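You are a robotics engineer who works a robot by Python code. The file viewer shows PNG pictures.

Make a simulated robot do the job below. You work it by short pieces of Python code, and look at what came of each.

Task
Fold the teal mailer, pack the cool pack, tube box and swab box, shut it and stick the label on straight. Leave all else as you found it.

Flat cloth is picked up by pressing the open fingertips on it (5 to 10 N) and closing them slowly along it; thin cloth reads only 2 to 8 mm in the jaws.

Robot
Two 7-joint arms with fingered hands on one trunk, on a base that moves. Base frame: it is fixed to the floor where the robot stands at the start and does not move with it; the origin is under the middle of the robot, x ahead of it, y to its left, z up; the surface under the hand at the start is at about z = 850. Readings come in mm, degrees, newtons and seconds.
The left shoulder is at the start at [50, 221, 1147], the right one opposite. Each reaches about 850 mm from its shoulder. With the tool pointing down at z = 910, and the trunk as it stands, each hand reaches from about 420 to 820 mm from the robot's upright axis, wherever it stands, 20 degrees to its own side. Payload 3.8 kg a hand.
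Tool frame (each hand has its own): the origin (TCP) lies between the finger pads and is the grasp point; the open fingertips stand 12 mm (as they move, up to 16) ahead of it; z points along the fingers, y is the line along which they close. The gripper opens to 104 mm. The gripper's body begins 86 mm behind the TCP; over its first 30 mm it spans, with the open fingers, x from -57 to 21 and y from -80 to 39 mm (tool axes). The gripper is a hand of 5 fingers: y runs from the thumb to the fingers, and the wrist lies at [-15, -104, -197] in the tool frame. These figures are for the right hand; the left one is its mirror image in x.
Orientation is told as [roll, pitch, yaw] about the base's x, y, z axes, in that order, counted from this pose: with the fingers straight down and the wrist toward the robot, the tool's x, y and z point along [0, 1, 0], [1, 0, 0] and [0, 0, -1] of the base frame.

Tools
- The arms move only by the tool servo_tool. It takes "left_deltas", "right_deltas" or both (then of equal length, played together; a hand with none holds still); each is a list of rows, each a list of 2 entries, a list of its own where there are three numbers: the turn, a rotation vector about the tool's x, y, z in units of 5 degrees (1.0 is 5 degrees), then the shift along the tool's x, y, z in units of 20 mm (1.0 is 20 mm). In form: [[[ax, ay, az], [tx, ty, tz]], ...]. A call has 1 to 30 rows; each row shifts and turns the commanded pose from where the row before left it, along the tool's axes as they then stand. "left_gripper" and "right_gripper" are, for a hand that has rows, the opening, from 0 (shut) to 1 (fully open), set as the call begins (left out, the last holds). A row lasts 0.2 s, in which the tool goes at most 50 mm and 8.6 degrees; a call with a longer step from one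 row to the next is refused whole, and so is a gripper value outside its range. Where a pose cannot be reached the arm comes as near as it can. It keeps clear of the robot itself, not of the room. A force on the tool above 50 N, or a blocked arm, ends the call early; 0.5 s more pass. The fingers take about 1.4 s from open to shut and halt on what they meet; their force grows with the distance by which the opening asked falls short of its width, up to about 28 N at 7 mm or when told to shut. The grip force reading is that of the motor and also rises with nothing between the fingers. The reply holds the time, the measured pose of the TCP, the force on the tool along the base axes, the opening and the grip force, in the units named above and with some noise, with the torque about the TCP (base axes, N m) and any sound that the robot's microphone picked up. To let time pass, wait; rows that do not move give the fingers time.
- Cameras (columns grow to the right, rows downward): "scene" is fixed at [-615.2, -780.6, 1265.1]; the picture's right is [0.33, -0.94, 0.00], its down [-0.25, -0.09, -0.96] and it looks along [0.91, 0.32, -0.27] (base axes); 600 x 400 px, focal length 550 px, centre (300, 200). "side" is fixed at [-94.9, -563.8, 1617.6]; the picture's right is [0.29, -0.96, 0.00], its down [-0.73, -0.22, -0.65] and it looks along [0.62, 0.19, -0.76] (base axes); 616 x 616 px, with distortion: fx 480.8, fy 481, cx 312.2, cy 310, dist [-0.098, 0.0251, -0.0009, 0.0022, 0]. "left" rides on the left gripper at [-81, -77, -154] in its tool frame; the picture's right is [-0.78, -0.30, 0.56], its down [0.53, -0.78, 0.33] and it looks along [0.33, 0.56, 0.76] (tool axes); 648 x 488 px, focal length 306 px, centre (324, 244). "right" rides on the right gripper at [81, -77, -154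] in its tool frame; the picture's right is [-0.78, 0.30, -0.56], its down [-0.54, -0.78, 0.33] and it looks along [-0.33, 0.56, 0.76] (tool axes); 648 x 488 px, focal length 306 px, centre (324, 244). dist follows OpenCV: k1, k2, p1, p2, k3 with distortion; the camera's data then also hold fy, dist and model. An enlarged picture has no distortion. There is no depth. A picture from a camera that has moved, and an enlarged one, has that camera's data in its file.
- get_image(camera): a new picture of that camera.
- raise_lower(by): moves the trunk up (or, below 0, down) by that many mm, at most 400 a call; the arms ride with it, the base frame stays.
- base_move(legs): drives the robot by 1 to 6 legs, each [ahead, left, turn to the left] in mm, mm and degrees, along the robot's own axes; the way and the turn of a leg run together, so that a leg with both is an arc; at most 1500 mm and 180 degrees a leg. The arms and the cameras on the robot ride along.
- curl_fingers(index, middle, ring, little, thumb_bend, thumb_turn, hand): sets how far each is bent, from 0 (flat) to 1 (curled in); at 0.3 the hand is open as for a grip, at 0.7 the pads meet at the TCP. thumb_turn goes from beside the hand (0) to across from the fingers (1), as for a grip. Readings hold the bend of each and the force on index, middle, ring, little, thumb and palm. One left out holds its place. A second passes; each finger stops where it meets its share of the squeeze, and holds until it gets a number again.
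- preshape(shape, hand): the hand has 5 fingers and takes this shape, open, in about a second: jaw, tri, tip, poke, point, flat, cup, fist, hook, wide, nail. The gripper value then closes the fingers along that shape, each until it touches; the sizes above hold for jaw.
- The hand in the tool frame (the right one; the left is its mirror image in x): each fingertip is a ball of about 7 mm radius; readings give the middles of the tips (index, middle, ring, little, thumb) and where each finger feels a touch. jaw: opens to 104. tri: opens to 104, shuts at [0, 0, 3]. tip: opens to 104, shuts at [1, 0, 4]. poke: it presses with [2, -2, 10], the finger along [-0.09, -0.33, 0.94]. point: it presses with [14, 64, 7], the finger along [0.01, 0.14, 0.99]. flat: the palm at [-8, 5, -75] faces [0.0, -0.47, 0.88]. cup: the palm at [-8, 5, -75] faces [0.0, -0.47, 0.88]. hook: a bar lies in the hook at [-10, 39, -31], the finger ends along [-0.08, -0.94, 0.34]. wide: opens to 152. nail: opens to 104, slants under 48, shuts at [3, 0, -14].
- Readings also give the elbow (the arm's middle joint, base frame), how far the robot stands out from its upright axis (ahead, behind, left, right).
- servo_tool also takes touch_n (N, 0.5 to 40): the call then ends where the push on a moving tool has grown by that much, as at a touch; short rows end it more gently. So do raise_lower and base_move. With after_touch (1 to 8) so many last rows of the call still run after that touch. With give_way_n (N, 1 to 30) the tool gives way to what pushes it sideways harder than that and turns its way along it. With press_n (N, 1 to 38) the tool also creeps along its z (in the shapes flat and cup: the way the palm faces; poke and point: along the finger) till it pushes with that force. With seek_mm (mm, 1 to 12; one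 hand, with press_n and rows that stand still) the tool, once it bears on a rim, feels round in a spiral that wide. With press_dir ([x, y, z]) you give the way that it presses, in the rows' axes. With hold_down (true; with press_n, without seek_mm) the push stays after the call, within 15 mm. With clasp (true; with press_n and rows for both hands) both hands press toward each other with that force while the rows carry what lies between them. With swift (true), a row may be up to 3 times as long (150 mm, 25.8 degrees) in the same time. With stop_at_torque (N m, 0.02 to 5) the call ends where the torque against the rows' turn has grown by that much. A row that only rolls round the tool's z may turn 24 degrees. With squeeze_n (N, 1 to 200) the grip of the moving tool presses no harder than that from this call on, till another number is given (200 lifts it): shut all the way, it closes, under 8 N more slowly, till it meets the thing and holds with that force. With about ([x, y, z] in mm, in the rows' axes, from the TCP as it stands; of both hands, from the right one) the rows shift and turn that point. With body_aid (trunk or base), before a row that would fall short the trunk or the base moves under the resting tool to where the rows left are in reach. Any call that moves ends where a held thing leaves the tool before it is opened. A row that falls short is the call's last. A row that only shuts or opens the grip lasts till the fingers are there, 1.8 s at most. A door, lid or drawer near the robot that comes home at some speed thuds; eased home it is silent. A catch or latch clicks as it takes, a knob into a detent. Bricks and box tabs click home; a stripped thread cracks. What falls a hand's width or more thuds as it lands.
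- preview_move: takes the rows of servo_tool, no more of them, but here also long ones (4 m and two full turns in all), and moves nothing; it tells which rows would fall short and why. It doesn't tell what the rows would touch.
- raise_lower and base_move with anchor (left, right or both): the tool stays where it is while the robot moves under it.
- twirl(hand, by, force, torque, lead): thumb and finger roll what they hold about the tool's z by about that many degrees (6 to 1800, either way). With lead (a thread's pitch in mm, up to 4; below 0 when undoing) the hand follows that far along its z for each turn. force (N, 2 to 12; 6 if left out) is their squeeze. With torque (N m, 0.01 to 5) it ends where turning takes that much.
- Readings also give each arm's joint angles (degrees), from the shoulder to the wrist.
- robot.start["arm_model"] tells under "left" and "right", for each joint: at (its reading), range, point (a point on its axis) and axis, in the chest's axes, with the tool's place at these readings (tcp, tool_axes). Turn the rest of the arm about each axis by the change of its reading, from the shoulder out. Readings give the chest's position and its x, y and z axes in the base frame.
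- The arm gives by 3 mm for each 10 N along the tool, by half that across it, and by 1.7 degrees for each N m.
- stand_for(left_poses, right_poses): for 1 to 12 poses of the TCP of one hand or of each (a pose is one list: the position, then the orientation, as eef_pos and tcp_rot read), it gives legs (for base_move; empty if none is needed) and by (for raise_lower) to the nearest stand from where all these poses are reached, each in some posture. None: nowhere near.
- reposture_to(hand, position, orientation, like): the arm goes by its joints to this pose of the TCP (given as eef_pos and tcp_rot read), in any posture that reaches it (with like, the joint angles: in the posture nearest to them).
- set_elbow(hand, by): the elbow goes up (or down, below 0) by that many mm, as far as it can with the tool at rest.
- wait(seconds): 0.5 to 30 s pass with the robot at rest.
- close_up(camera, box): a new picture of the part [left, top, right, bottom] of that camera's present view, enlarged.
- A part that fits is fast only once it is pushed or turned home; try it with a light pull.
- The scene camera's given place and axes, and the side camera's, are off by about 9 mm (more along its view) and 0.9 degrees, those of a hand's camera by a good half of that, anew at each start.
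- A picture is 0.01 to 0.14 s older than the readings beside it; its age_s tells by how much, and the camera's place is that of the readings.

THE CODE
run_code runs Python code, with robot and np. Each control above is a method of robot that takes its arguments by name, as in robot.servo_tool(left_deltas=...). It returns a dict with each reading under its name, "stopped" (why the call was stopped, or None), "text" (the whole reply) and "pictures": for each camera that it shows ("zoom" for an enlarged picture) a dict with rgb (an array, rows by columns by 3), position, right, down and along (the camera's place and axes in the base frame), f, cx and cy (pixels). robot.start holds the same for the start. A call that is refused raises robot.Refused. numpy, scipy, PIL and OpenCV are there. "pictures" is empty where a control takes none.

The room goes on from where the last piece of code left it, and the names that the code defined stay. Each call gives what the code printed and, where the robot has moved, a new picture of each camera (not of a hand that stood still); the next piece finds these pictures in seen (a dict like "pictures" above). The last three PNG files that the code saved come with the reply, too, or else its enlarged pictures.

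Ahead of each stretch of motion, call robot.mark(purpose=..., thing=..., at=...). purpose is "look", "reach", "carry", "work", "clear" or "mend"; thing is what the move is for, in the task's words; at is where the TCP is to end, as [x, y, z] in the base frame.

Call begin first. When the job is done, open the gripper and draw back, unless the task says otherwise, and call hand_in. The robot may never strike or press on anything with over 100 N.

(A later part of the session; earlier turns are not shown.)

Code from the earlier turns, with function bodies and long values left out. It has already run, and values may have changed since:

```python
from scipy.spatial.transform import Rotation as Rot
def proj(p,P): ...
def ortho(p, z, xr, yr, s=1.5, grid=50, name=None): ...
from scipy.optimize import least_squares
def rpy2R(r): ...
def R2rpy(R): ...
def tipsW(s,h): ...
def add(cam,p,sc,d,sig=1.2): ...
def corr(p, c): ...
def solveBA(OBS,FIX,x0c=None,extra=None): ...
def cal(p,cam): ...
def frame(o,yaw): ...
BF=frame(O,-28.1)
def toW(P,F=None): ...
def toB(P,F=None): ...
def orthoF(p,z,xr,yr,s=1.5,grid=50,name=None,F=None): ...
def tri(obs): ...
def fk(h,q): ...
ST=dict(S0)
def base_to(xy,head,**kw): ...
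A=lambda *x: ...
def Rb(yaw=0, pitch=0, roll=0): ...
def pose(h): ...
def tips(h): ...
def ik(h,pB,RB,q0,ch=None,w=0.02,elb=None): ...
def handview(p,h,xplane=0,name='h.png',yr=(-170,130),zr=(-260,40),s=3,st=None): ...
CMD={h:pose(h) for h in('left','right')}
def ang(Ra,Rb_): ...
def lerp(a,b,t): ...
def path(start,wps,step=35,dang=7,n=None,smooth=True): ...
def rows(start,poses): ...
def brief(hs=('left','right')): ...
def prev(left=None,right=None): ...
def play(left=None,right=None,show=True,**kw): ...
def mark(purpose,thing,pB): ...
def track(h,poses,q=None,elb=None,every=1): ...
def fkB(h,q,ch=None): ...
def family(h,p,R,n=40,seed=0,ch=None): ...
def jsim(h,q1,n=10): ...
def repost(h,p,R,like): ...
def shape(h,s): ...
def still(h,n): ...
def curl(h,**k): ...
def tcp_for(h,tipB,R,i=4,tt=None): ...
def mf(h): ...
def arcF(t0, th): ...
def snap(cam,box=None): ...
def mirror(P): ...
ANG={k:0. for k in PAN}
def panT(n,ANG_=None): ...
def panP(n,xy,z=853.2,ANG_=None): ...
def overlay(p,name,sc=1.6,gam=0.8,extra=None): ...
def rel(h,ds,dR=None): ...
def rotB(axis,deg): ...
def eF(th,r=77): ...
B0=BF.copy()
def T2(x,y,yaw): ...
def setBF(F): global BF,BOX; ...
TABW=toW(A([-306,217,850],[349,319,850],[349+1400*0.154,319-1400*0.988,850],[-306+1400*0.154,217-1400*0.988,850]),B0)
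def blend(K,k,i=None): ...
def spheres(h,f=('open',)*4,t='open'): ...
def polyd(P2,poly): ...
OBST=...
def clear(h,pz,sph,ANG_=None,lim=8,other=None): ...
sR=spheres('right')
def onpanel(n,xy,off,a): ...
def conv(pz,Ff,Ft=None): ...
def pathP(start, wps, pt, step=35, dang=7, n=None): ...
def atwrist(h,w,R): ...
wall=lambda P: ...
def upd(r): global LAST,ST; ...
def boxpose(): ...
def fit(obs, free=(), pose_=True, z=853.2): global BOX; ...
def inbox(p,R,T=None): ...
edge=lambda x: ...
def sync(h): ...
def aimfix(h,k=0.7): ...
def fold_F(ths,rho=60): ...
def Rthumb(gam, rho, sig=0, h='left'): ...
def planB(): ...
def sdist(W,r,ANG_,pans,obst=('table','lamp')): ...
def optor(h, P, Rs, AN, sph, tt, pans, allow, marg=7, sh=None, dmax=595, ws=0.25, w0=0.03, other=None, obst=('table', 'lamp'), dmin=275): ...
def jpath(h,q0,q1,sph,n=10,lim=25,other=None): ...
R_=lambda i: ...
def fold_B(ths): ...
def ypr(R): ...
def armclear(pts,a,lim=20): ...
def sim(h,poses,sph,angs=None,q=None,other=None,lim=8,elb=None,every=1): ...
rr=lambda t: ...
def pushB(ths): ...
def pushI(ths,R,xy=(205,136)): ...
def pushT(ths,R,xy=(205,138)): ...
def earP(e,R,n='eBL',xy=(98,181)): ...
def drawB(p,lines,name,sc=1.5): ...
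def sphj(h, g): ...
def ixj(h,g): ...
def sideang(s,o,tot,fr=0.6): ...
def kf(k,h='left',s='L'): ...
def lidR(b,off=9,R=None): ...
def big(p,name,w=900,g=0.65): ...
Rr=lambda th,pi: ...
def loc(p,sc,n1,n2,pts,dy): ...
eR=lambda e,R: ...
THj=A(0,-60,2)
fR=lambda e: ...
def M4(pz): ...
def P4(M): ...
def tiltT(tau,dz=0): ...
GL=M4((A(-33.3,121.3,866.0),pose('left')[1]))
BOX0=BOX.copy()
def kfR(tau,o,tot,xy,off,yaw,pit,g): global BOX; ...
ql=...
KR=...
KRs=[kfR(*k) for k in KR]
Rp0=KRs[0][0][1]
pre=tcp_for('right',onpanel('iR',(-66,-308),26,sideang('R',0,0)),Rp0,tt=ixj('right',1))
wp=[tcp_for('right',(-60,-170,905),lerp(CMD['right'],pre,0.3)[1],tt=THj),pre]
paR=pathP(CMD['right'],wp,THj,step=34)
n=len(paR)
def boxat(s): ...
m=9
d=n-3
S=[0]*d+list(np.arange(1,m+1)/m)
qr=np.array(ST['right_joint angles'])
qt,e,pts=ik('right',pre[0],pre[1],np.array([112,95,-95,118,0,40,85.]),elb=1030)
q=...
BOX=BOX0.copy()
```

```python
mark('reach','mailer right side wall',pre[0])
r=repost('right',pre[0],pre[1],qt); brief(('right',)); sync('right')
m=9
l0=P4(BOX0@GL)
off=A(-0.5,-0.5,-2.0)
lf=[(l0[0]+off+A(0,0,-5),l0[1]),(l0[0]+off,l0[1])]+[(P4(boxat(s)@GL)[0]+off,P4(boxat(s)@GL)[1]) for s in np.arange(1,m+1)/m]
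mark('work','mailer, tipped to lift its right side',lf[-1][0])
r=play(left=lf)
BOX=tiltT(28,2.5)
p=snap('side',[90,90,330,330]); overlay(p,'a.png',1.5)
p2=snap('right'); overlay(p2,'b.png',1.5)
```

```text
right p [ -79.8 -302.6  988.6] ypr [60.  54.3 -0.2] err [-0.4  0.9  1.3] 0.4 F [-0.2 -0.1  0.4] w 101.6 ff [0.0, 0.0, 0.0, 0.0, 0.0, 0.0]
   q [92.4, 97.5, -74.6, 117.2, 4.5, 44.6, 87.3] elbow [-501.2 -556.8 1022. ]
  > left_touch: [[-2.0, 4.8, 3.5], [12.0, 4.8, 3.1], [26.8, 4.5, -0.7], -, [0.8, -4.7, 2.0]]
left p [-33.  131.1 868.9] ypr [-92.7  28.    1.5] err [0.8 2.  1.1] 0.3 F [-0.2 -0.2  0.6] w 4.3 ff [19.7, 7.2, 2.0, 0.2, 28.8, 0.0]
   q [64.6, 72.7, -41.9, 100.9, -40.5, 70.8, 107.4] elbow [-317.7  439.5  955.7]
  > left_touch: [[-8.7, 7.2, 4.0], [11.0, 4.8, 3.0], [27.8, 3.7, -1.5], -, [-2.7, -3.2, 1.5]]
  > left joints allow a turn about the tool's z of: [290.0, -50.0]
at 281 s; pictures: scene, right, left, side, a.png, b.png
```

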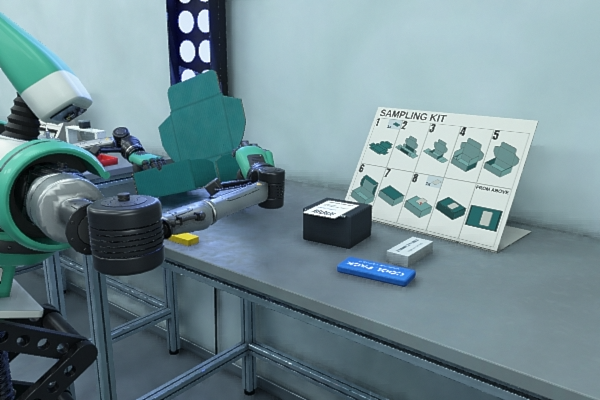

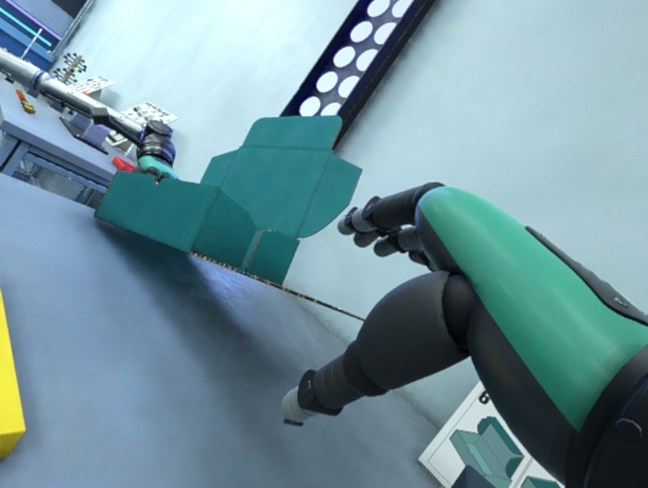

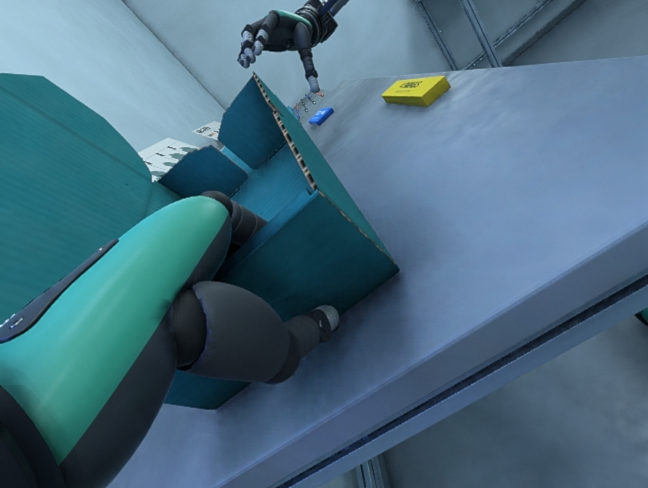

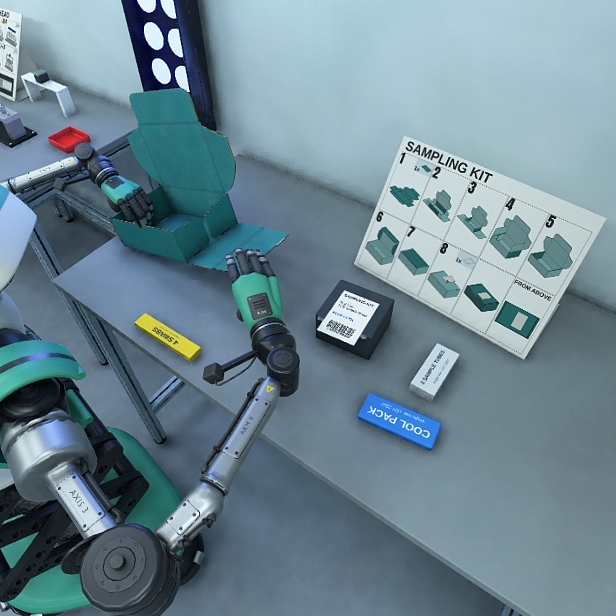

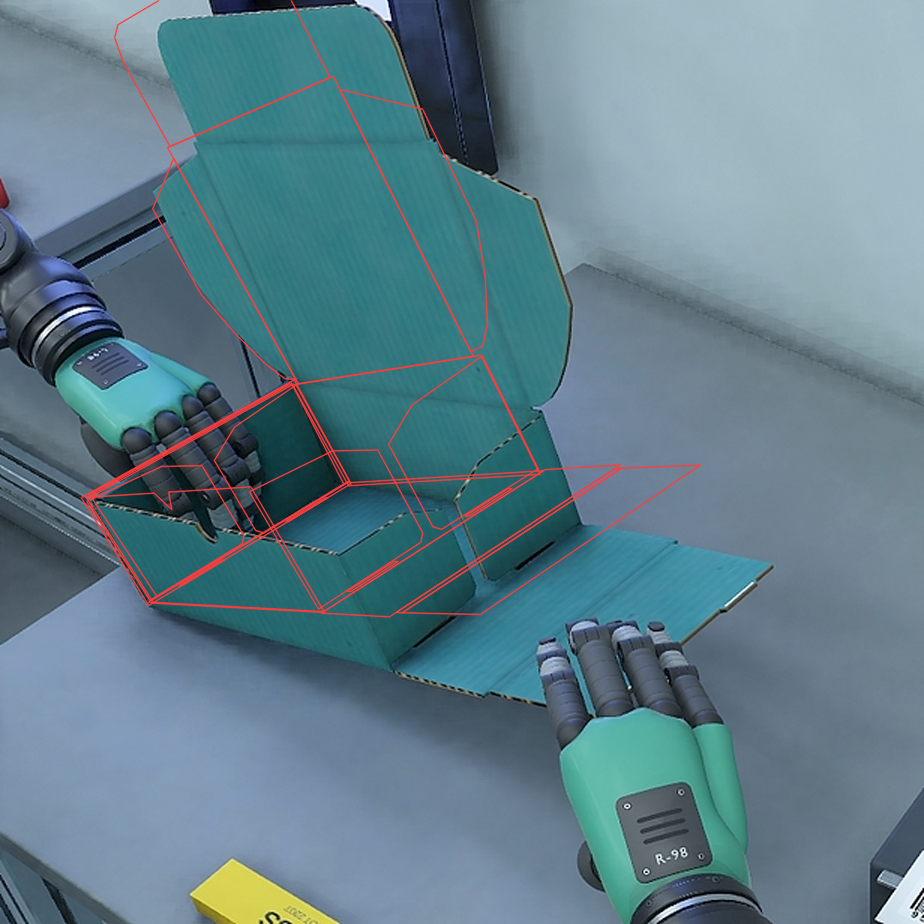

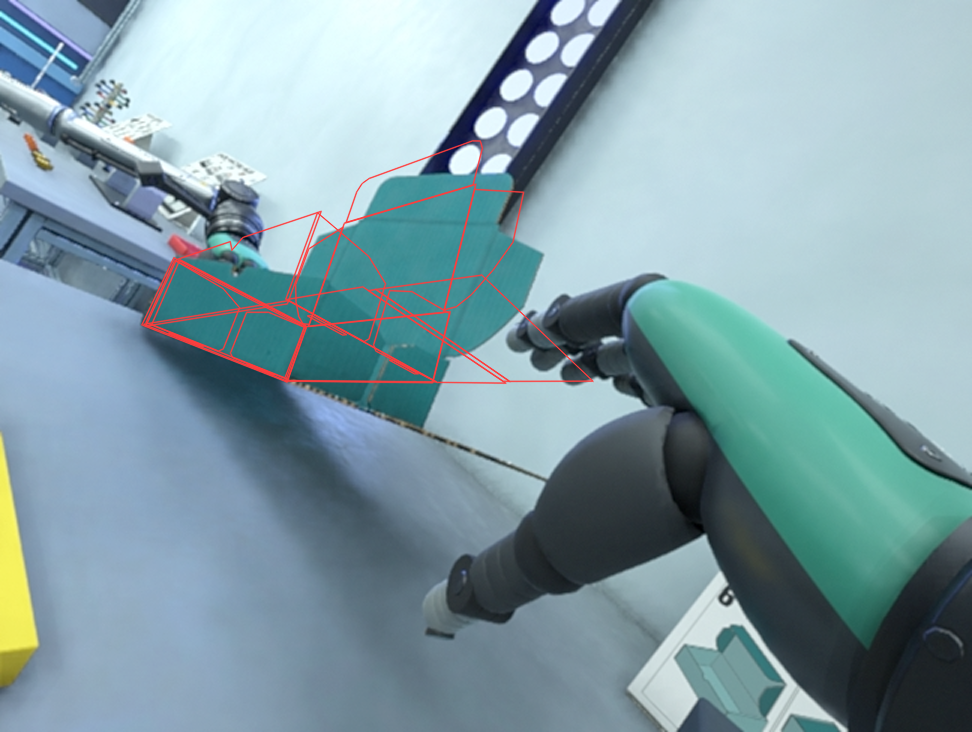

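```python
def fit6(obs,free=(),z=851.7):
    global BOX
    B0_=BOX.copy(); a0=[ANG[k] for k in free]
    def mk(x):
        M=np.eye(4); M[:3,:3]=Rot.from_rotvec(np.radians(x[3:6])).as_matrix(); c=A(0,0,852); M[:3,3]=c-M[:3,:3]@c+x[:3]; return B0_@M
    def f(x):
        global BOX
        BOX=mk(x); a=dict(ANG); a.update(zip(free,x[6:])); out=[]
        for p,sc,d in obs:
            for k,uv in d.items(): out+=list(proj(p,toW(panP(k[0],k[1:3],k[3] if len(k)>3 else z,a)))[0]*sc-np.array(uv))
        return np.r_[out,0.01*(x-np.r_[np.zeros(6),a0])]
    s=least_squares(f,np.r_[np.zeros(6),a0]); f(s.x); ANG.update(zip(free,s.x[6:]))
    print('ZYX',Rot.from_matrix(BOX[:3,:3]).as_euler('ZYX',degrees=True),'left edge',BOX@[0,128,850,1],{k:round(ANG[k],1) for k in free},'res',np.round(s.fun[:-len(s.x)]))
fit6([(p,1.5,{('iR',77,-286):(773,567),('oR',83.5,-204.5):(678,541),('oR',-83.5,-204.5):(484,695),('base',-82,-126.5):(393,671),('base',-82,126.5):(150,603),('dR',289,-183):(537,199),('dR',229,-183):(571,305),('eFR',-157,-123.5):(338,553),('dL',289,183):(154,192),('eBR',141,-201):(456,499)}),
      (p2,1.5,{('base',-82,-126.5):(289,379),('base',-82,126.5):(143,324),('dR',289,-183):(543,253),('eFR',-157,-123.5):(329,281)})],free=('oR',))
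overlay(p,'a.png',1.5); overlay(p2,'b.png',1.5)
print(panP('iR',[(-77,-286),(77,-286)]),tips('right'))
```

```text
ZYX [  4.8   1.6 -16.8] left edge [ -1.7 133.7 851.7   1. ] {'oR': np.float64(-0.7)} res [ 3. -1.  0.  0. -1.  0.  0. -2. -1.  1. -2. -2.  1. -1. -1.  1.  1. -2. -0.  3. -2. -0. -1.  0.  1.  1.  1.  2.]
[[ -42.2 -267.1  974.4]
 [ 111.3 -254.3  970.1]] [[ -62.9 -268.4 1031.3]
 [ -49.  -275.4 1031.6]
 [ -35.7 -285.9 1033.8]
 [ -30.8 -308.4 1044.3]
 [ -94.4 -330.8  937.9]]
at 281 s; pictures: a.png, b.png
```

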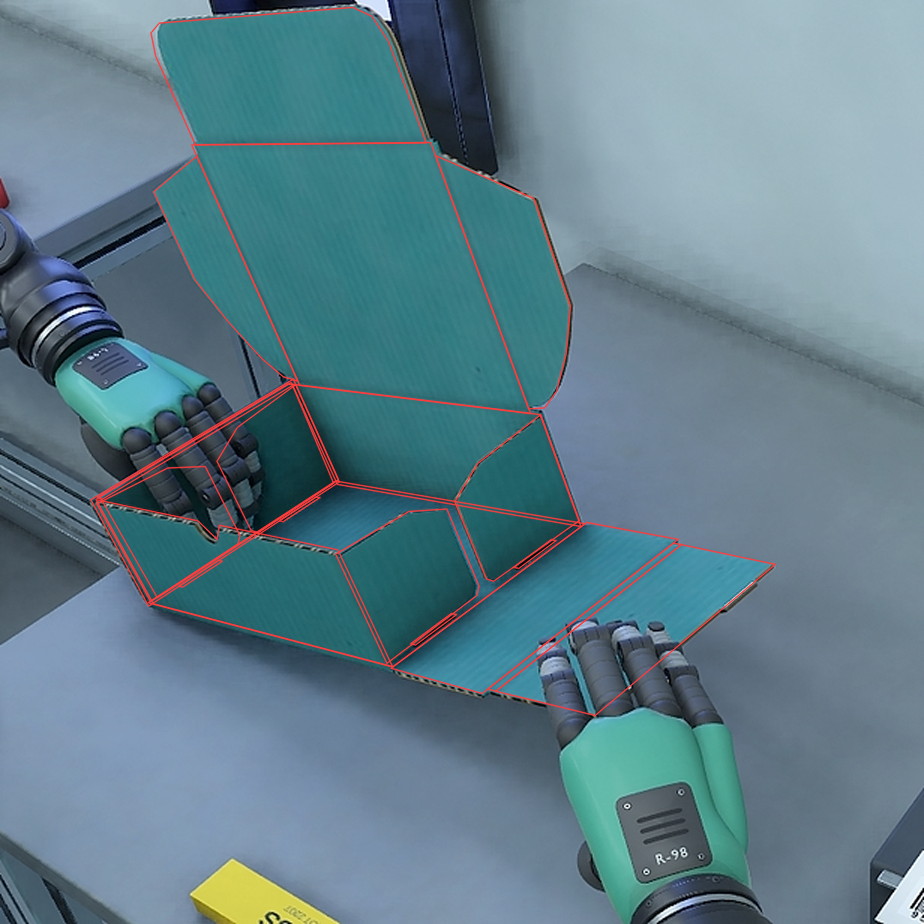

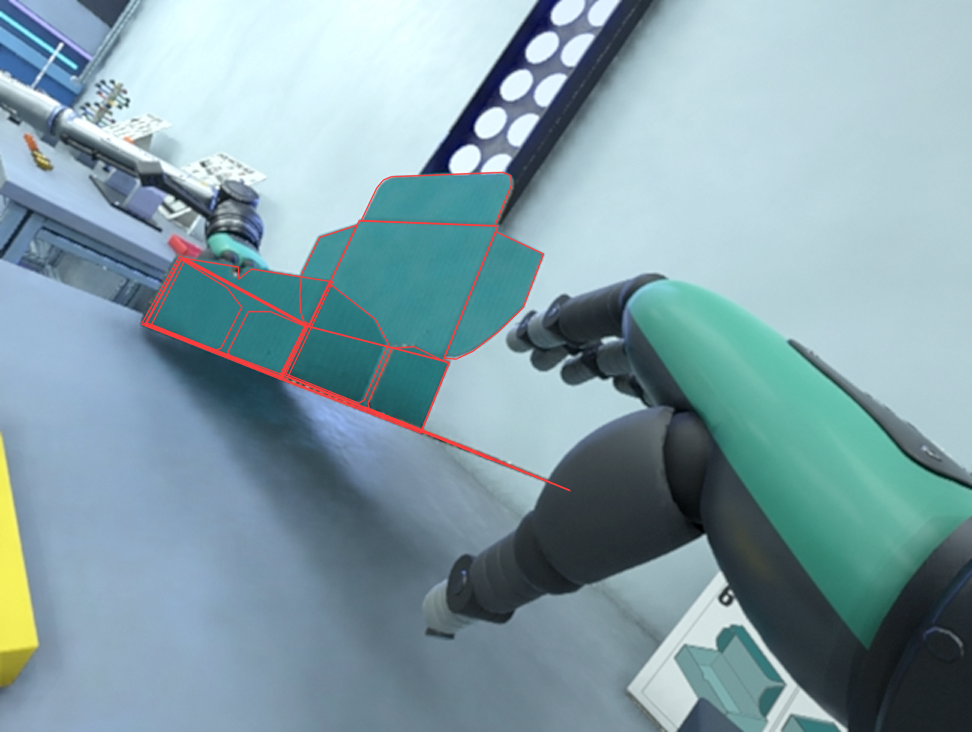

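```python
e=BOX@[0,128,850,1]; Fn=T2(e[0],e[1],4.8)@T2(0,-128,0); setBF(BF@Fn); BOXt=BOX.copy(); print(np.round(BOX,2)); brief()
def kfR(tau,o,tot,xy,off,yaw,pit,g):
    global BOX
    BOX=tiltT(tau); a=sideang('R',o,tot); return tcp_for('right',onpanel('iR',xy,off,a),Rb(yaw,pit,0),tt=ixj('right',g)),a,g,tau
KR=[(17,0,0,(-52,-310),22,62,44,1),(17,0,0,(-42,-262),17,64,43,1),(15,8,0,(-41,-262),13,66,45,1),(11,21,0,(-41,-262),10,69,47,1),(7,34,0,(-40,-262),9,72,48,1),(3,48,0,(-40,-262),9,75,49,1),(0,60,0,(-40,-262),9,78,49,1)]
KRs=[kfR(*k) for k in KR]
BOX=BOXt.copy()
z0=KRs[0][0]
paR=path(CMD['right'],[(CMD['right'][0]+A(0,-14,-30),lerp(CMD['right'],z0,0.4)[1]),z0],step=24)
q=sim('right',paR,sR,lim=12)
for z,a,g,tau in KRs[1:]:
    BOX=tiltT(tau); q=sim('right',[z],sR,[a],q=q,lim=12)
BOX=BOXt.copy()
```

```text
[[   1.    -0.     0.   -21.7]
 [  -0.     1.     0.3 -239.5]
 [  -0.    -0.3    1.    75. ]
 [   0.     0.     0.     1. ]]
left p [-31.4 128.1 868.9] ypr [-97.5  28.    1.5] err [1.  2.  1.1] 0.3 F [-0.3 -0.2  0.6] w 4.3 ff [19.7, 7.2, 2.0, 0.2, 28.8, 0.0]
   q [64.6, 72.7, -41.9, 100.9, -40.5, 70.8, 107.4] elbow [-289.4  459.2  955.7]
right p [-111.7 -300.3  986.6] ypr [55.  54.1 -0. ] err [ 2.7 -0.1 -2. ] 0.2 F [ 0.1 -0.2 -0.6] w 101.6 ff [0.0, 0.0, 0.0, 0.1, 0.0, 0.0]
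   q [92.4, 97.4, -74.5, 117.3, 4.4, 44.6, 87.5] elbow [-554.7 -519.4 1022.7]
  > left_touch: [[-8.7, 7.2, 4.0], [11.0, 4.8, 3.0], [27.8, 3.7, -1.5], -, [-2.7, -3.2, 1.5]]
  > left joints allow a turn about the tool's z of: [290.0, -50.0]
0 [-114. -309.  971.] q [ 92  97 -75 115   1  48  88] e0 el [-551 -522 1020]  
1 [-110. -317.  955.] q [ 91  95 -75 112  -2  51  89] e0 el [-541 -523 1017]  
2 [ -96. -324.  943.] q [ 91  91 -75 107  -5  53  91] e0 el [-522 -526 1011]  
3 [ -82. -331.  931.] q [ 91  87 -75 102  -9  55  93] e0 el [-502 -526 1005]  
4 [ -68. -339.  920.] q [ 91  83 -75  97 -12  58  94] e0 el [-483 -526 1000]  
0 [ -56. -293.  911.] q [ 92  79 -76 100 -15  53  96] e0 el [-463 -524  994] i1~iR-:8 i2~iR-:1 i3~iR-:3 m2~iR-:-1 m3~iR-:0 r2~iR-:5 r3~iR-:5 t2~table:12 
0 [ -53. -290.  919.] q [ 92  77 -76  98 -13  55  94] e0 el [-454 -523  992] i1~iR-:10 i2~iR-:1 i3~iR-:2 m2~iR-:-1 m3~iR-:-1 r2~iR-:5 r3~iR-:4 l3~iR-:12 
0 [ -51. -283.  922.] q [ 91  74 -75  95 -11  59  93] e0 el [-442 -520  988] i2~iR-:2 i3~iR-:2 m2~iR-:0 m3~iR-:1 r2~iR-:6 r3~iR-:5 
0 [ -47. -274.  923.] q [ 91  72 -75  92 -11  61  92] e0 el [-427 -517  984] i2~iR-:5 i3~iR-:1 m2~iR-:3 m3~iR-:3 r2~iR-:8 r3~iR-:6 
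0 [ -45. -259.  922.] q [ 91  69 -75  91 -10  63  91] e0 el [-413 -512  980] i2~iR-:9 i3~iR-:1 m2~iR-:7 m3~iR-:4 r2~iR-:12 r3~iR-:7 flange~disp:11 
0 [ -43. -243.  922.] q [ 92  65 -75  89 -11  65  92] e0 el [-399 -507  977] i2~iR-:12 i3~iR-:1 m2~iR-:10 m3~iR-:3 r3~iR-:7 flange~disp:9
at 281 s; pictures: none, as the robot has not moved
```

```python
LAB0=toW(np.array([(93.9,-338.3,927),(114.5,-411.7,927),(4.7,-443.1,927),(-16.3,-369.7,927)]),B0)
OBST['label']=(LAB0.copy(),922,930); print(np.round(toB(LAB0)))
KR=[(17,0,0,(-56,-310),22,56,43,1),(17,0,0,(-46,-262),17,57,42,1),(15,8,0,(-45,-262),13,58,43,1),(11,21,0,(-44,-262),10,59,44,1),(7,34,0,(-43,-262),9,61,45,1),(3,48,0,(-42,-262),9,63,45,1),(0,60,0,(-41,-262),9,66,45,1)]
KRs=[kfR(*k) for k in KR]
BOX=BOXt.copy()
z0=KRs[0][0]
paR=path(CMD['right'],[(CMD['right'][0]+A(2,-14,-32),lerp(CMD['right'],z0,0.5)[1]),z0],step=24)
q=sim('right',paR,sR,lim=20)
for z,a,g,tau in KRs[1:]:
    BOX=tiltT(tau); q=sim('right',[z],sR,[a],q=q,lim=25)
BOX=BOXt.copy()
```

```text
[[  44. -429.  927.]
 [  53. -505.  927.]
 [ -61. -518.  927.]
 [ -70. -443.  927.]]
0 [-113. -309.  968.] q [ 91  97 -74 116   0  46  90] e0 el [-553 -521 1021]  
1 [-106. -319.  950.] q [ 90  95 -74 113  -4  47  92] e0 el [-544 -523 1018] i3~iR+:18 m3~iR+:20 
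2 [ -91. -328.  935.] q [ 90  92 -74 109  -8  49  94] e0 el [-527 -525 1013] i3~iR-:14 
3 [ -76. -338.  921.] q [ 90  89 -74 104 -12  50  95] e0 el [-511 -526 1007] t2~table:22 
0 [ -66. -291.  912.] q [ 90  85 -75 109 -16  43  99] e0 el [-492 -526 1002] i1~iR-:4 i2~iR-:-1 i3~iR-:3 m1~iR+:11 m2~iR-:-1 m3~iR-:0 r1~iR+:24 r2~iR-:7 r3~iR-:7 l3~iR-:16 t2~table:14 
0 [ -64. -289.  920.] q [ 91  84 -75 108 -15  45  99] e0 el [-488 -526 1001] i1~iR-:6 i2~iR-:-1 i3~iR-:1 m1~iR+:14 m2~iR-:-1 m3~iR-:-1 r2~iR-:7 r3~iR-:6 l3~iR-:16 t2~table:21 
0 [ -62. -283.  925.] q [ 91  83 -74 107 -14  45  98] e0 el [-483 -526 1000] i1~iR-:9 i2~iR-:0 i3~iR-:1 m1~iR-:15 m2~iR-:-0 m3~iR-:0 r2~iR-:9 r3~iR-:7 l3~iR-:17 t2~table:25 
0 [ -59. -274.  925.] q [ 91  81 -74 106 -13  46  97] e0 el [-473 -525  996] i1~iR-:12 i2~iR-:3 i3~iR-:1 m1~iR-:18 m2~iR-:3 m3~iR-:3 r2~iR-:11 r3~iR-:10 l3~iR-:19 t2~table:25 
0 [ -57. -260.  925.] q [ 91  79 -74 106 -14  47  97] e0 el [-462 -524  994] i1~iR-:17 i2~iR-:6 i3~iR-:1 m1~iR-:21 m2~iR-:7 m3~iR-:6 r2~iR-:15 r3~iR-:12 l3~iR-:23 t2~table:25 
0 [ -53. -245.  925.] q [ 92  76 -75 104 -15  48  98] e0 el [-447 -521  990] i1~iR-:22 i2~iR-:9 i3~iR-:1 m1~iR-:25 m2~iR-:10 m3~iR-:6 r2~iR-:18 r3~iR-:12 l3~iR-:25 t2~table:24
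at 281 s; pictures: none, as the robot has not moved
```

```python
rt=paR+path(z0,[KRs[1][0]],n=2)+path(KRs[1][0],[k[0] for k in KRs[2:]],n=9)
lt=path(CMD['left'],[(A(-32.5,120.5,863.5),Rb(-91.5,-8,0))],n=9)
lf=[CMD['left']]*(len(rt)-9)+lt
mark('work','mailer right side wall',rt[-1][0])
r=play(left=lf,right=rt); print(tips('right'))
BOX=np.eye(4); ANG.update(sideang('R',60,0))
p=snap('side',[90,90,330,330]); overlay(p,'a.png',1.5)
p2=snap('right'); overlay(p2,'b.png',1.5)
```

```text
left p [-32.7 119.8 867.2] ypr [-91.8  -7.7  -0.4] err [-0.2 -0.7  3.7] 0.6 F [-1.4 -0.8  5.3] w 4.9 ff [19.0, 8.5, 2.1, 0.0, 29.1, 0.0]
   q [86.4, 61.5, -51.8, 107.5, -75.8, 87.8, 142.7] elbow [-229.2  421.8  963.1]
right p [ -52.7 -245.2  921.3] ypr [65.9 44.7  0.5] err [ 0.7 -0.6 -3.6] 0.5 F [-0.2 -0.4 -1.6] w 101.6 ff [1.4, 0.1, 0.0, 0.0, 0.0, 0.0]
   q [89.1, 74.9, -70.7, 103.8, -17.2, 48.8, 99.9] elbow [-441.2 -521.3  979.5]
  > left_touch: [[-6.0, 3.5, 4.4], [8.6, 4.4, 3.5], [26.6, 1.7, 1.0], -, [-0.7, -5.9, 1.3]]
  > right_touch: [[9.6, 62.8, 8.1], -, -, -, -]
  > left joints allow a turn about the tool's z of: [320.0, -20.0]
  > right joints allow a turn about the tool's z of: [40.0, -300.0]
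[[ -41.6 -204.1  958.5]
 [ -24.8 -208.9  959.5]
 [ -10.3 -217.5  962. ]
 [  -2.  -237.6  975. ]
 [ -70.  -282.   878.7]]
at 285 s; pictures: scene, right, left, side, a.png, b.png
```

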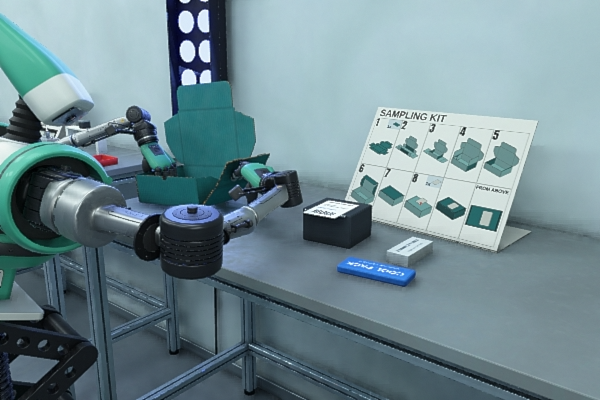

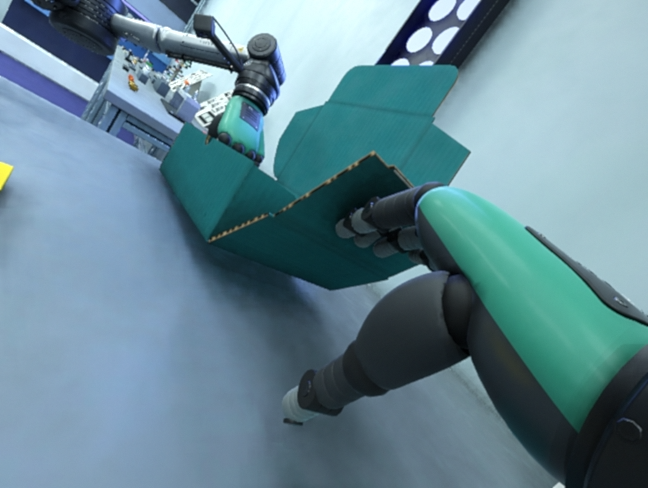

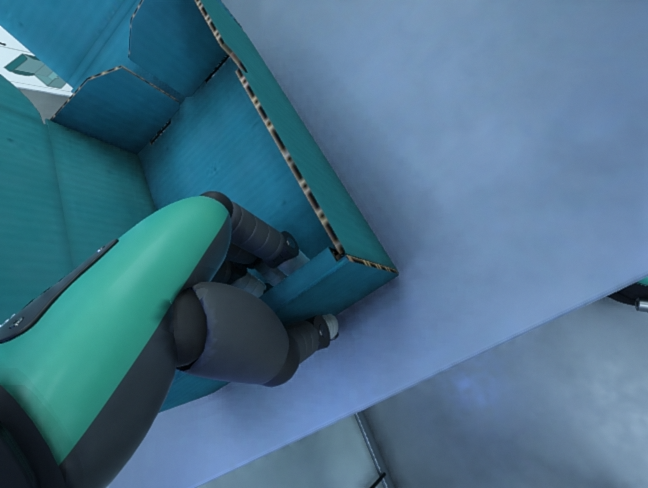

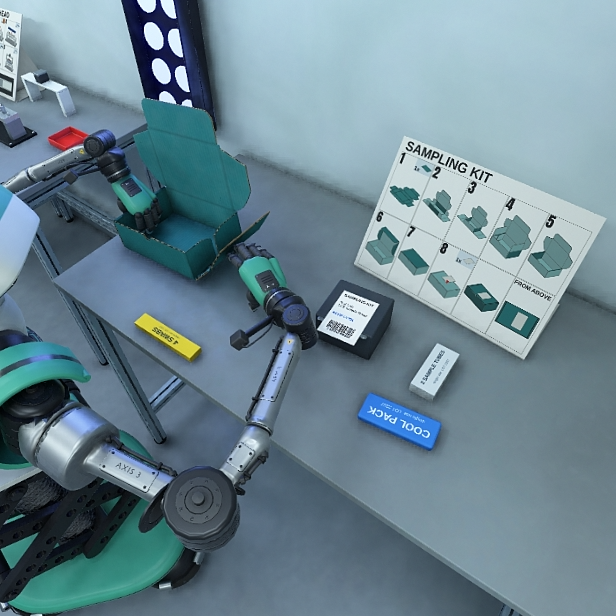

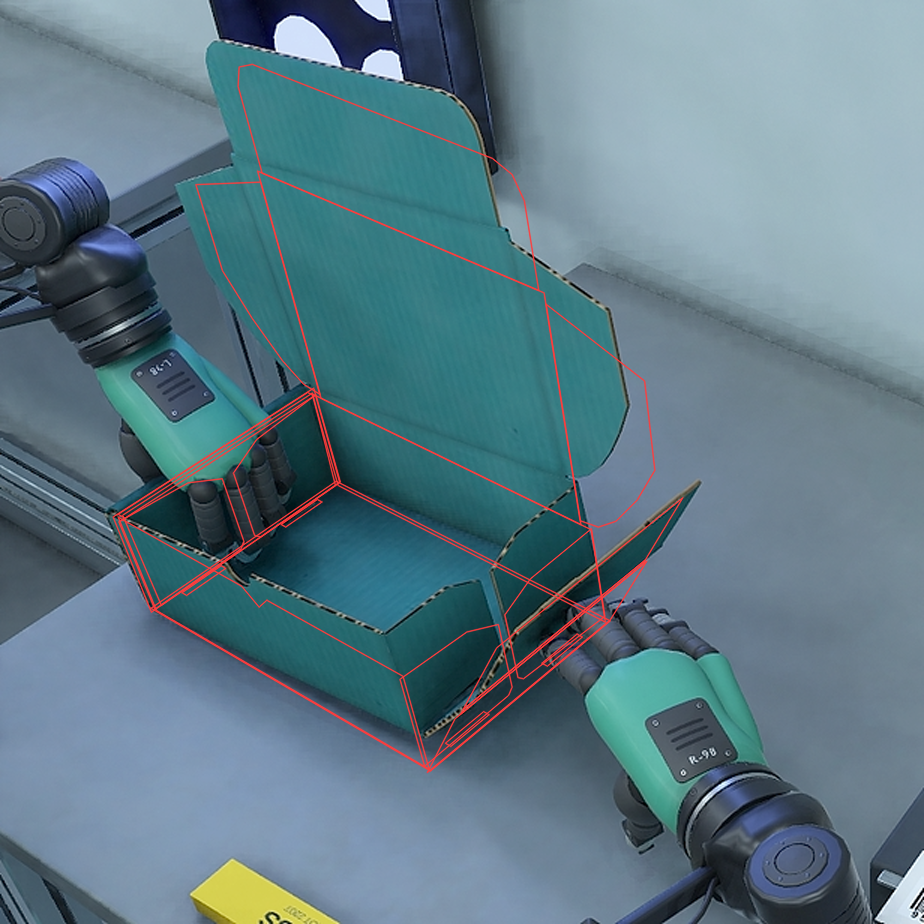

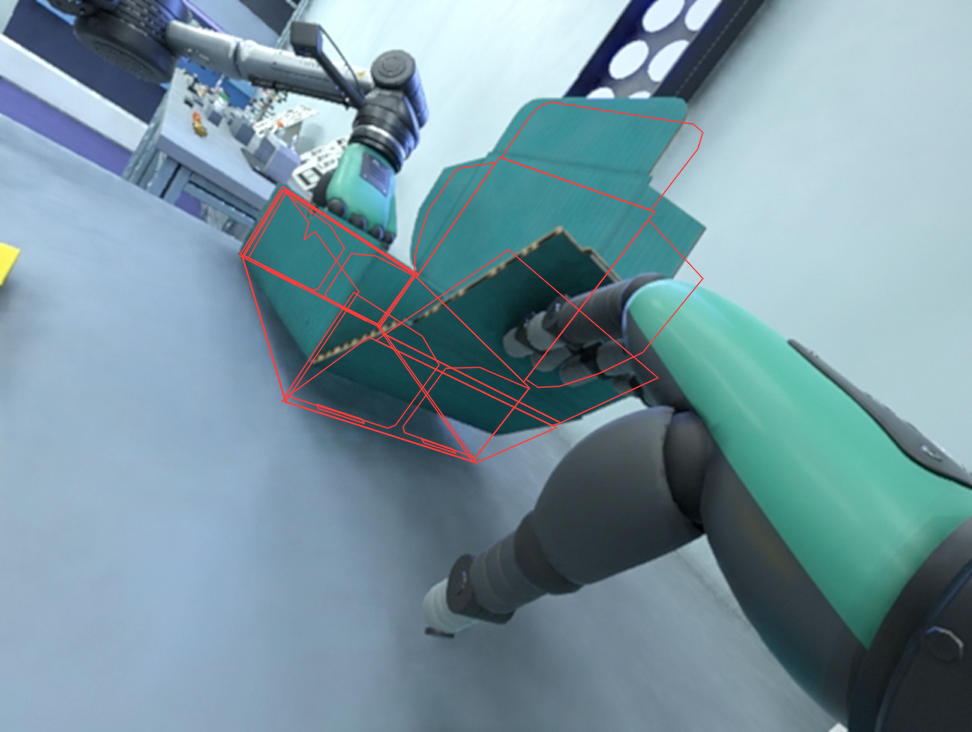

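```python
BOX=tiltT(6); ANG['oR']=47
fit6([(p,1.5,{('iR',77,-286):(699,483),('iR',-77,-286):(517,633),('base',-82,-126.5):(424,737),('base',-82,126.5):(150,607),('dR',289,-183):(609,309),('dR',229,-183):(628,403),('eFR',-157,-123.5):(386,632),('dL',289,183):(176,184),('eBR',141,-201):(494,569),('lid',319,-115):(507,230)}),
      (p2,1.5,{('base',-82,-126.5):(313,362),('base',82,-126.5):(497,434),('base',-82,126.5):(240,251),('dR',289,-183):(705,229),('iR',-77,-286):(560,229),('lid',319,-115):(652,177)})],free=('oR','lid','dR'))
overlay(p,'a.png',1.5); overlay(p2,'b.png',1.5)
print(panP('iR',[(-77,-286),(77,-286)]),tips('right'))
```

```text
ZYX [ 0.5  0.1 -6.1] left edge [ -0.1 128.9 851.3   1. ] {'oR': np.float64(47.0), 'lid': np.float64(-0.4), 'dR': np.float64(-0.1)} res [ 4. -3.  0. -2. -2. -1.  0.  1. -0. -1.  1.  2. -4.  3. -0. -3. -3.  4. -2.  0.  0.  2. -1.  1.  1.  3.  2. -0.  2.  1. -1.  1.]
[[ -73.8 -219.2 1008.5]
 [  80.2 -217.9 1008.2]] [[ -41.6 -204.1  958.5]
 [ -24.8 -208.9  959.5]
 [ -10.3 -217.5  962. ]
 [  -2.  -237.6  975. ]
 [ -70.  -282.   878.7]]
at 285 s; pictures: a.png, b.png
```

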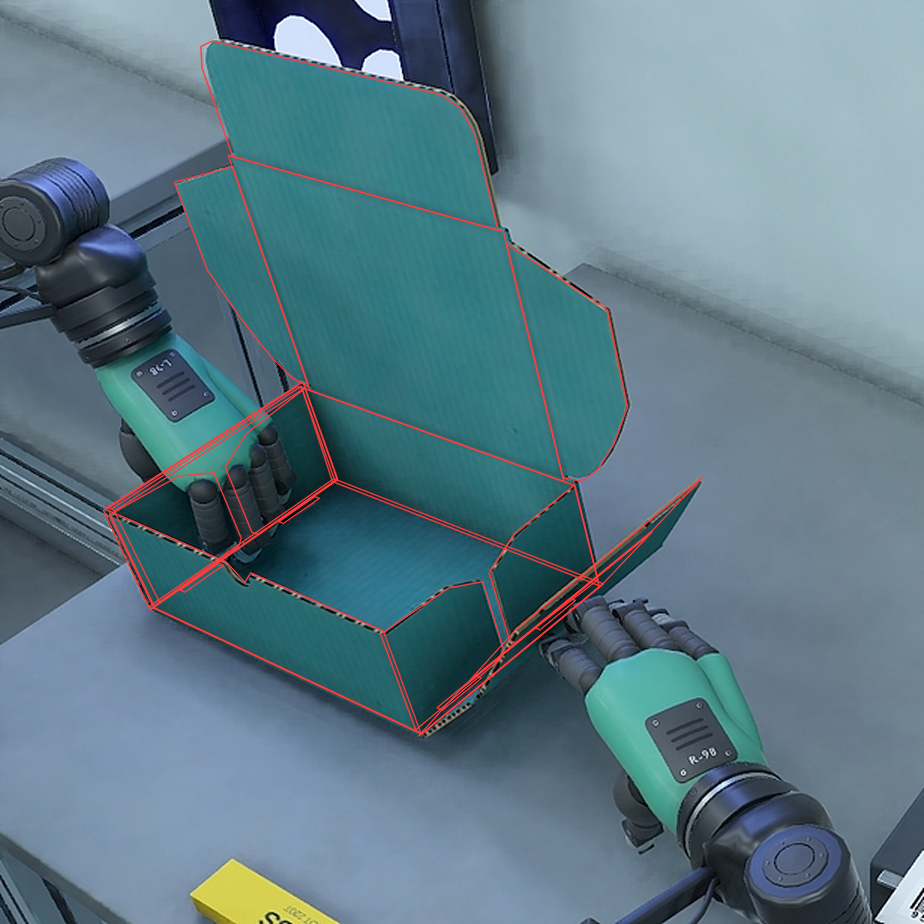

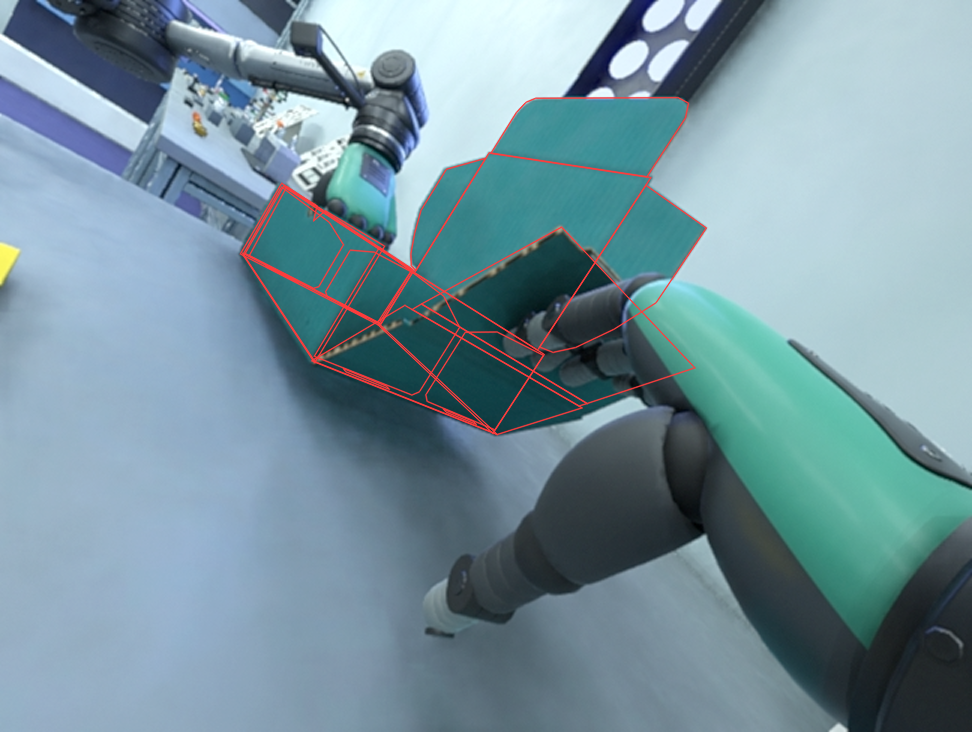

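```python
ANG['lid']=-0.3; ANG['dR']=0
KR=[(0,70,0,(-40,-262),9,70,45,1),(0,80,0,(-38,-262),9,74,45,1),(0,90,4,(-36,-263),9,79,44,1),(0,90,25,(-34,-263),9,83,42,1),(0,90,45,(-32,-263),9,87,38,1)]
KRs=[kfR(*k) for k in KR]; BOX=np.eye(4)
q=None
for z,a,g,tau in KRs: q=sim('right',[z],sR,[a],q=q,lim=7)
corR=A(0,0.5,3)
rt=path(CMD['right'],[(k[0][0]+corR,k[0][1]) for k in KRs],step=17,dang=5)
lf=path(CMD['left'],[(A(-32.5,119.5,862),Rb(-91.5,-15,0))],n=3)
print(prev(left=lf))
r=play(left=lf,right=rt); print(tips('right'))
ANG.update(KRs[-1][1])
p=snap('side',[90,90,330,330]); overlay(p,'a.png',1.5)
p2=snap('right'); overlay(p2,'b.png',1.5)
```

```text
0 [ -49. -225.  936.] q [ 91  71 -71 102 -19  51 102] e0 el [-425 -516  980] i3~iR-:1 m3~iR-:6 
0 [ -44. -203.  944.] q [ 93  66 -71 100 -20  53 104] e0 el [-402 -509  978] i3~iR-:1 m3~iR-:5 
0 [ -39. -176.  950.] q [ 96  60 -72  96 -22  57 105] e0 el [-372 -497  978] i3~iR-:1 m3~iR-:3 
0 [ -34. -157.  950.] q [ 98  55 -73  92 -24  60 107] e0 el [-348 -485  981] i3~iR-:1 m3~iR-:1 r3~iR-:7 
0 [ -29. -142.  945.] q [101  50 -75  88 -27  64 108] e0 el [-325 -470  987] i3~iR-:1 m3~iR-:0 r3~iR-:5 
every row is in reach
left fingertips at the last pose, as now bent (base frame): [[646.0, 108.0, 858.0], [661.0, 102.0, 860.0], [676.0, 96.0, 862.0], [689.0, 85.0, 873.0], [657.0, 123.0, 865.0]]
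left p [-33.4 121.9 866.4] ypr [-91.8 -14.6  -0.3] err [-0.9  2.4  4.4] 0.5 F [-1.8  3.2  7.6] w 5.5 ff [17.5, 8.5, 2.4, 0.1, 30.2, 0.0]
   q [89.7, 57.9, -54.5, 107.2, -80.6, 93.2, 146.2] elbow [-214.4  403.6  967.4]
right p [ -28.4 -142.6  945.2] ypr [86.7 37.7  0.4] err [ 0.1 -1.4 -2.5] 0.4 F [ 0.3 -1.7  1.2] w 100.9 ff [0.0, 2.1, 0.0, 0.1, 0.0, 0.0]
   q [100.4, 49.6, -74.0, 87.7, -27.9, 64.2, 109.3] elbow [-323.6 -470.3  985.1]
  > left_touch: [[-3.8, 4.6, 3.8], [8.9, 4.1, 4.3], [25.9, 3.1, 1.2], -, [0.2, -6.6, 0.8]]
  > right_touch: [-, [-6.8, 61.2, 10.7], -, -, -]
  > left joints allow a turn about the tool's z of: [320.0, -20.0]
  > right joints allow a turn about the tool's z of: [50.0, -300.0]
[[ -31.7  -94.4  979.9]
 [ -13.9  -95.2  977.6]
 [   1.6  -97.   980.4]
 [  16.6 -111.2  995.2]
 [ -31.8 -188.   907.8]]
at 287 s; pictures: scene, right, left, side, a.png, b.png
```

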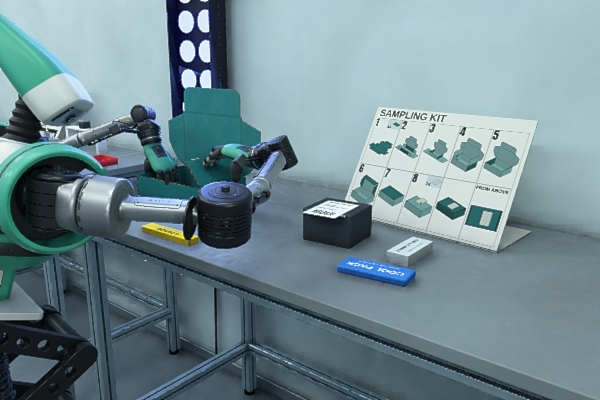

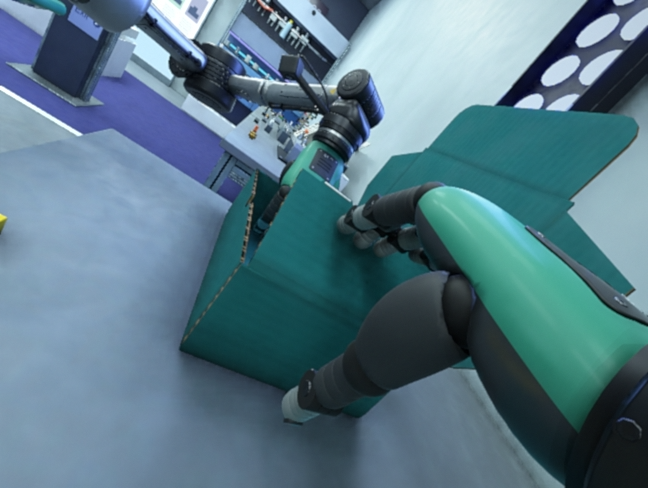

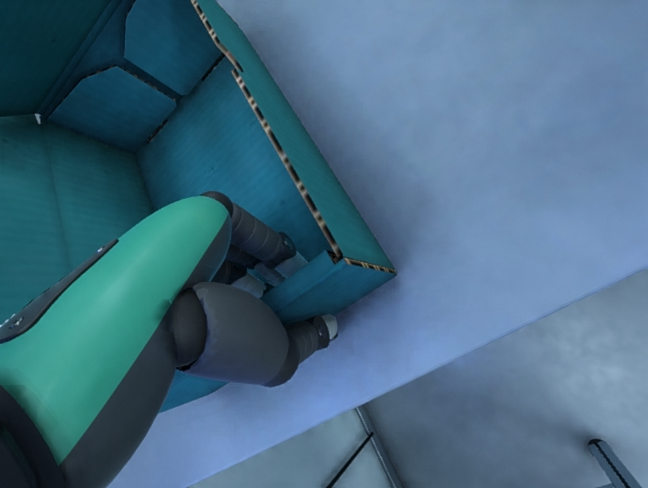

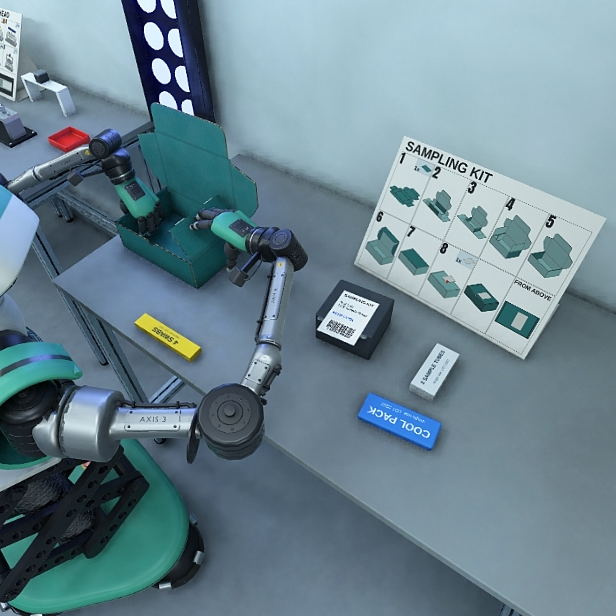

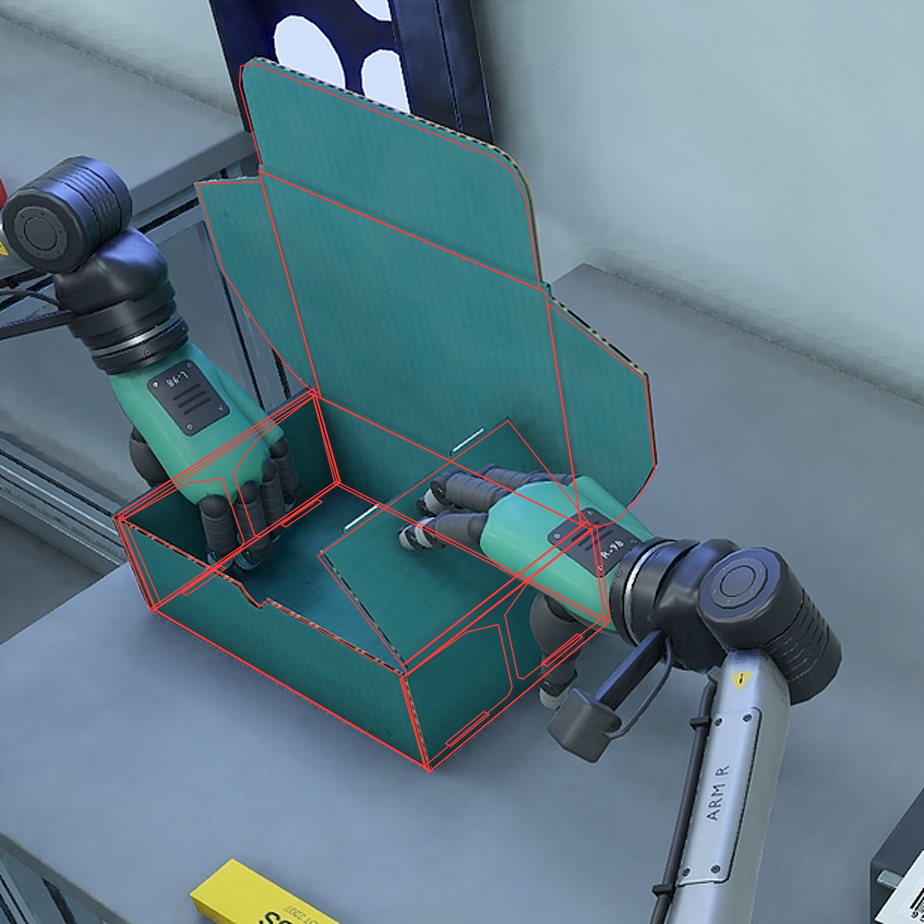

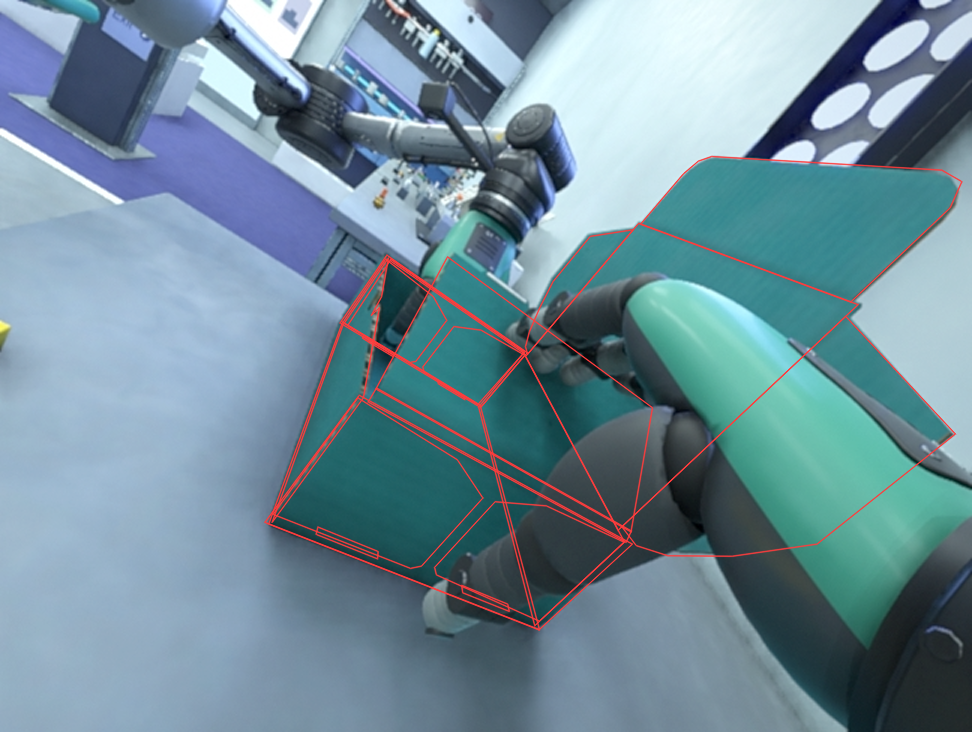

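```python
KR=[(0,90,66,(-31,-264),9,89,33,.8),(0,90,86,(-30,-264),9,90,27,.63),(0,90,103,(-30,-263),9,90,21,.61),(0,90,118,(-30,-262),9,90,16,.59)]
KRs=[kfR(*k) for k in KR]; BOX=np.eye(4)
corR=A(0,1,2.5)
rt=path(CMD['right'],[(k[0][0]+corR,k[0][1]) for k in KRs],step=13,dang=5)
mark('work','mailer right inner panel',(-24,-121,882))
r=play(right=rt,right_gripper=0.58); print(tips('right'))
ANG.update(KRs[-1][1])
big(snap('right',[190,180,350,300]),'a.png')
p2=snap('left'); overlay(p2,'b.png',1.5)
```

```text
right p [ -22.8 -109.7  909.8] ypr [90.  15.9  0.3] err [ 1.2 -2.5 -1.4] 0.3 F [1.7 0.4 2. ] w 61.4 ff [0.4, 1.3, 0.0, 0.1, 0.2, 0.1]
   q [111.6, 39.5, -84.0, 85.6, -44.3, 67.3, 120.8] elbow [-282.7 -434.1 1023.6]
  > left_touch: [[-4.7, 4.7, 4.5], [9.7, 3.8, 3.7], [27.7, 2.1, 0.8], -, [-1.0, -6.1, 1.1]]
  > right_touch: [[5.4, 33.7, 8.9], [-14.0, 37.2, 10.9], -, -, -]
  > right joints allow a turn about the tool's z of: [40.0, -310.0]
[[ -29.4  -71.7  916.5]
 [ -11.8  -71.7  916.5]
 [   4.5  -72.5  919. ]
 [  19.   -74.   932.2]
 [ -22.6 -147.   896.3]]
at 288 s; pictures: scene, right, side, a.png, b.png
```

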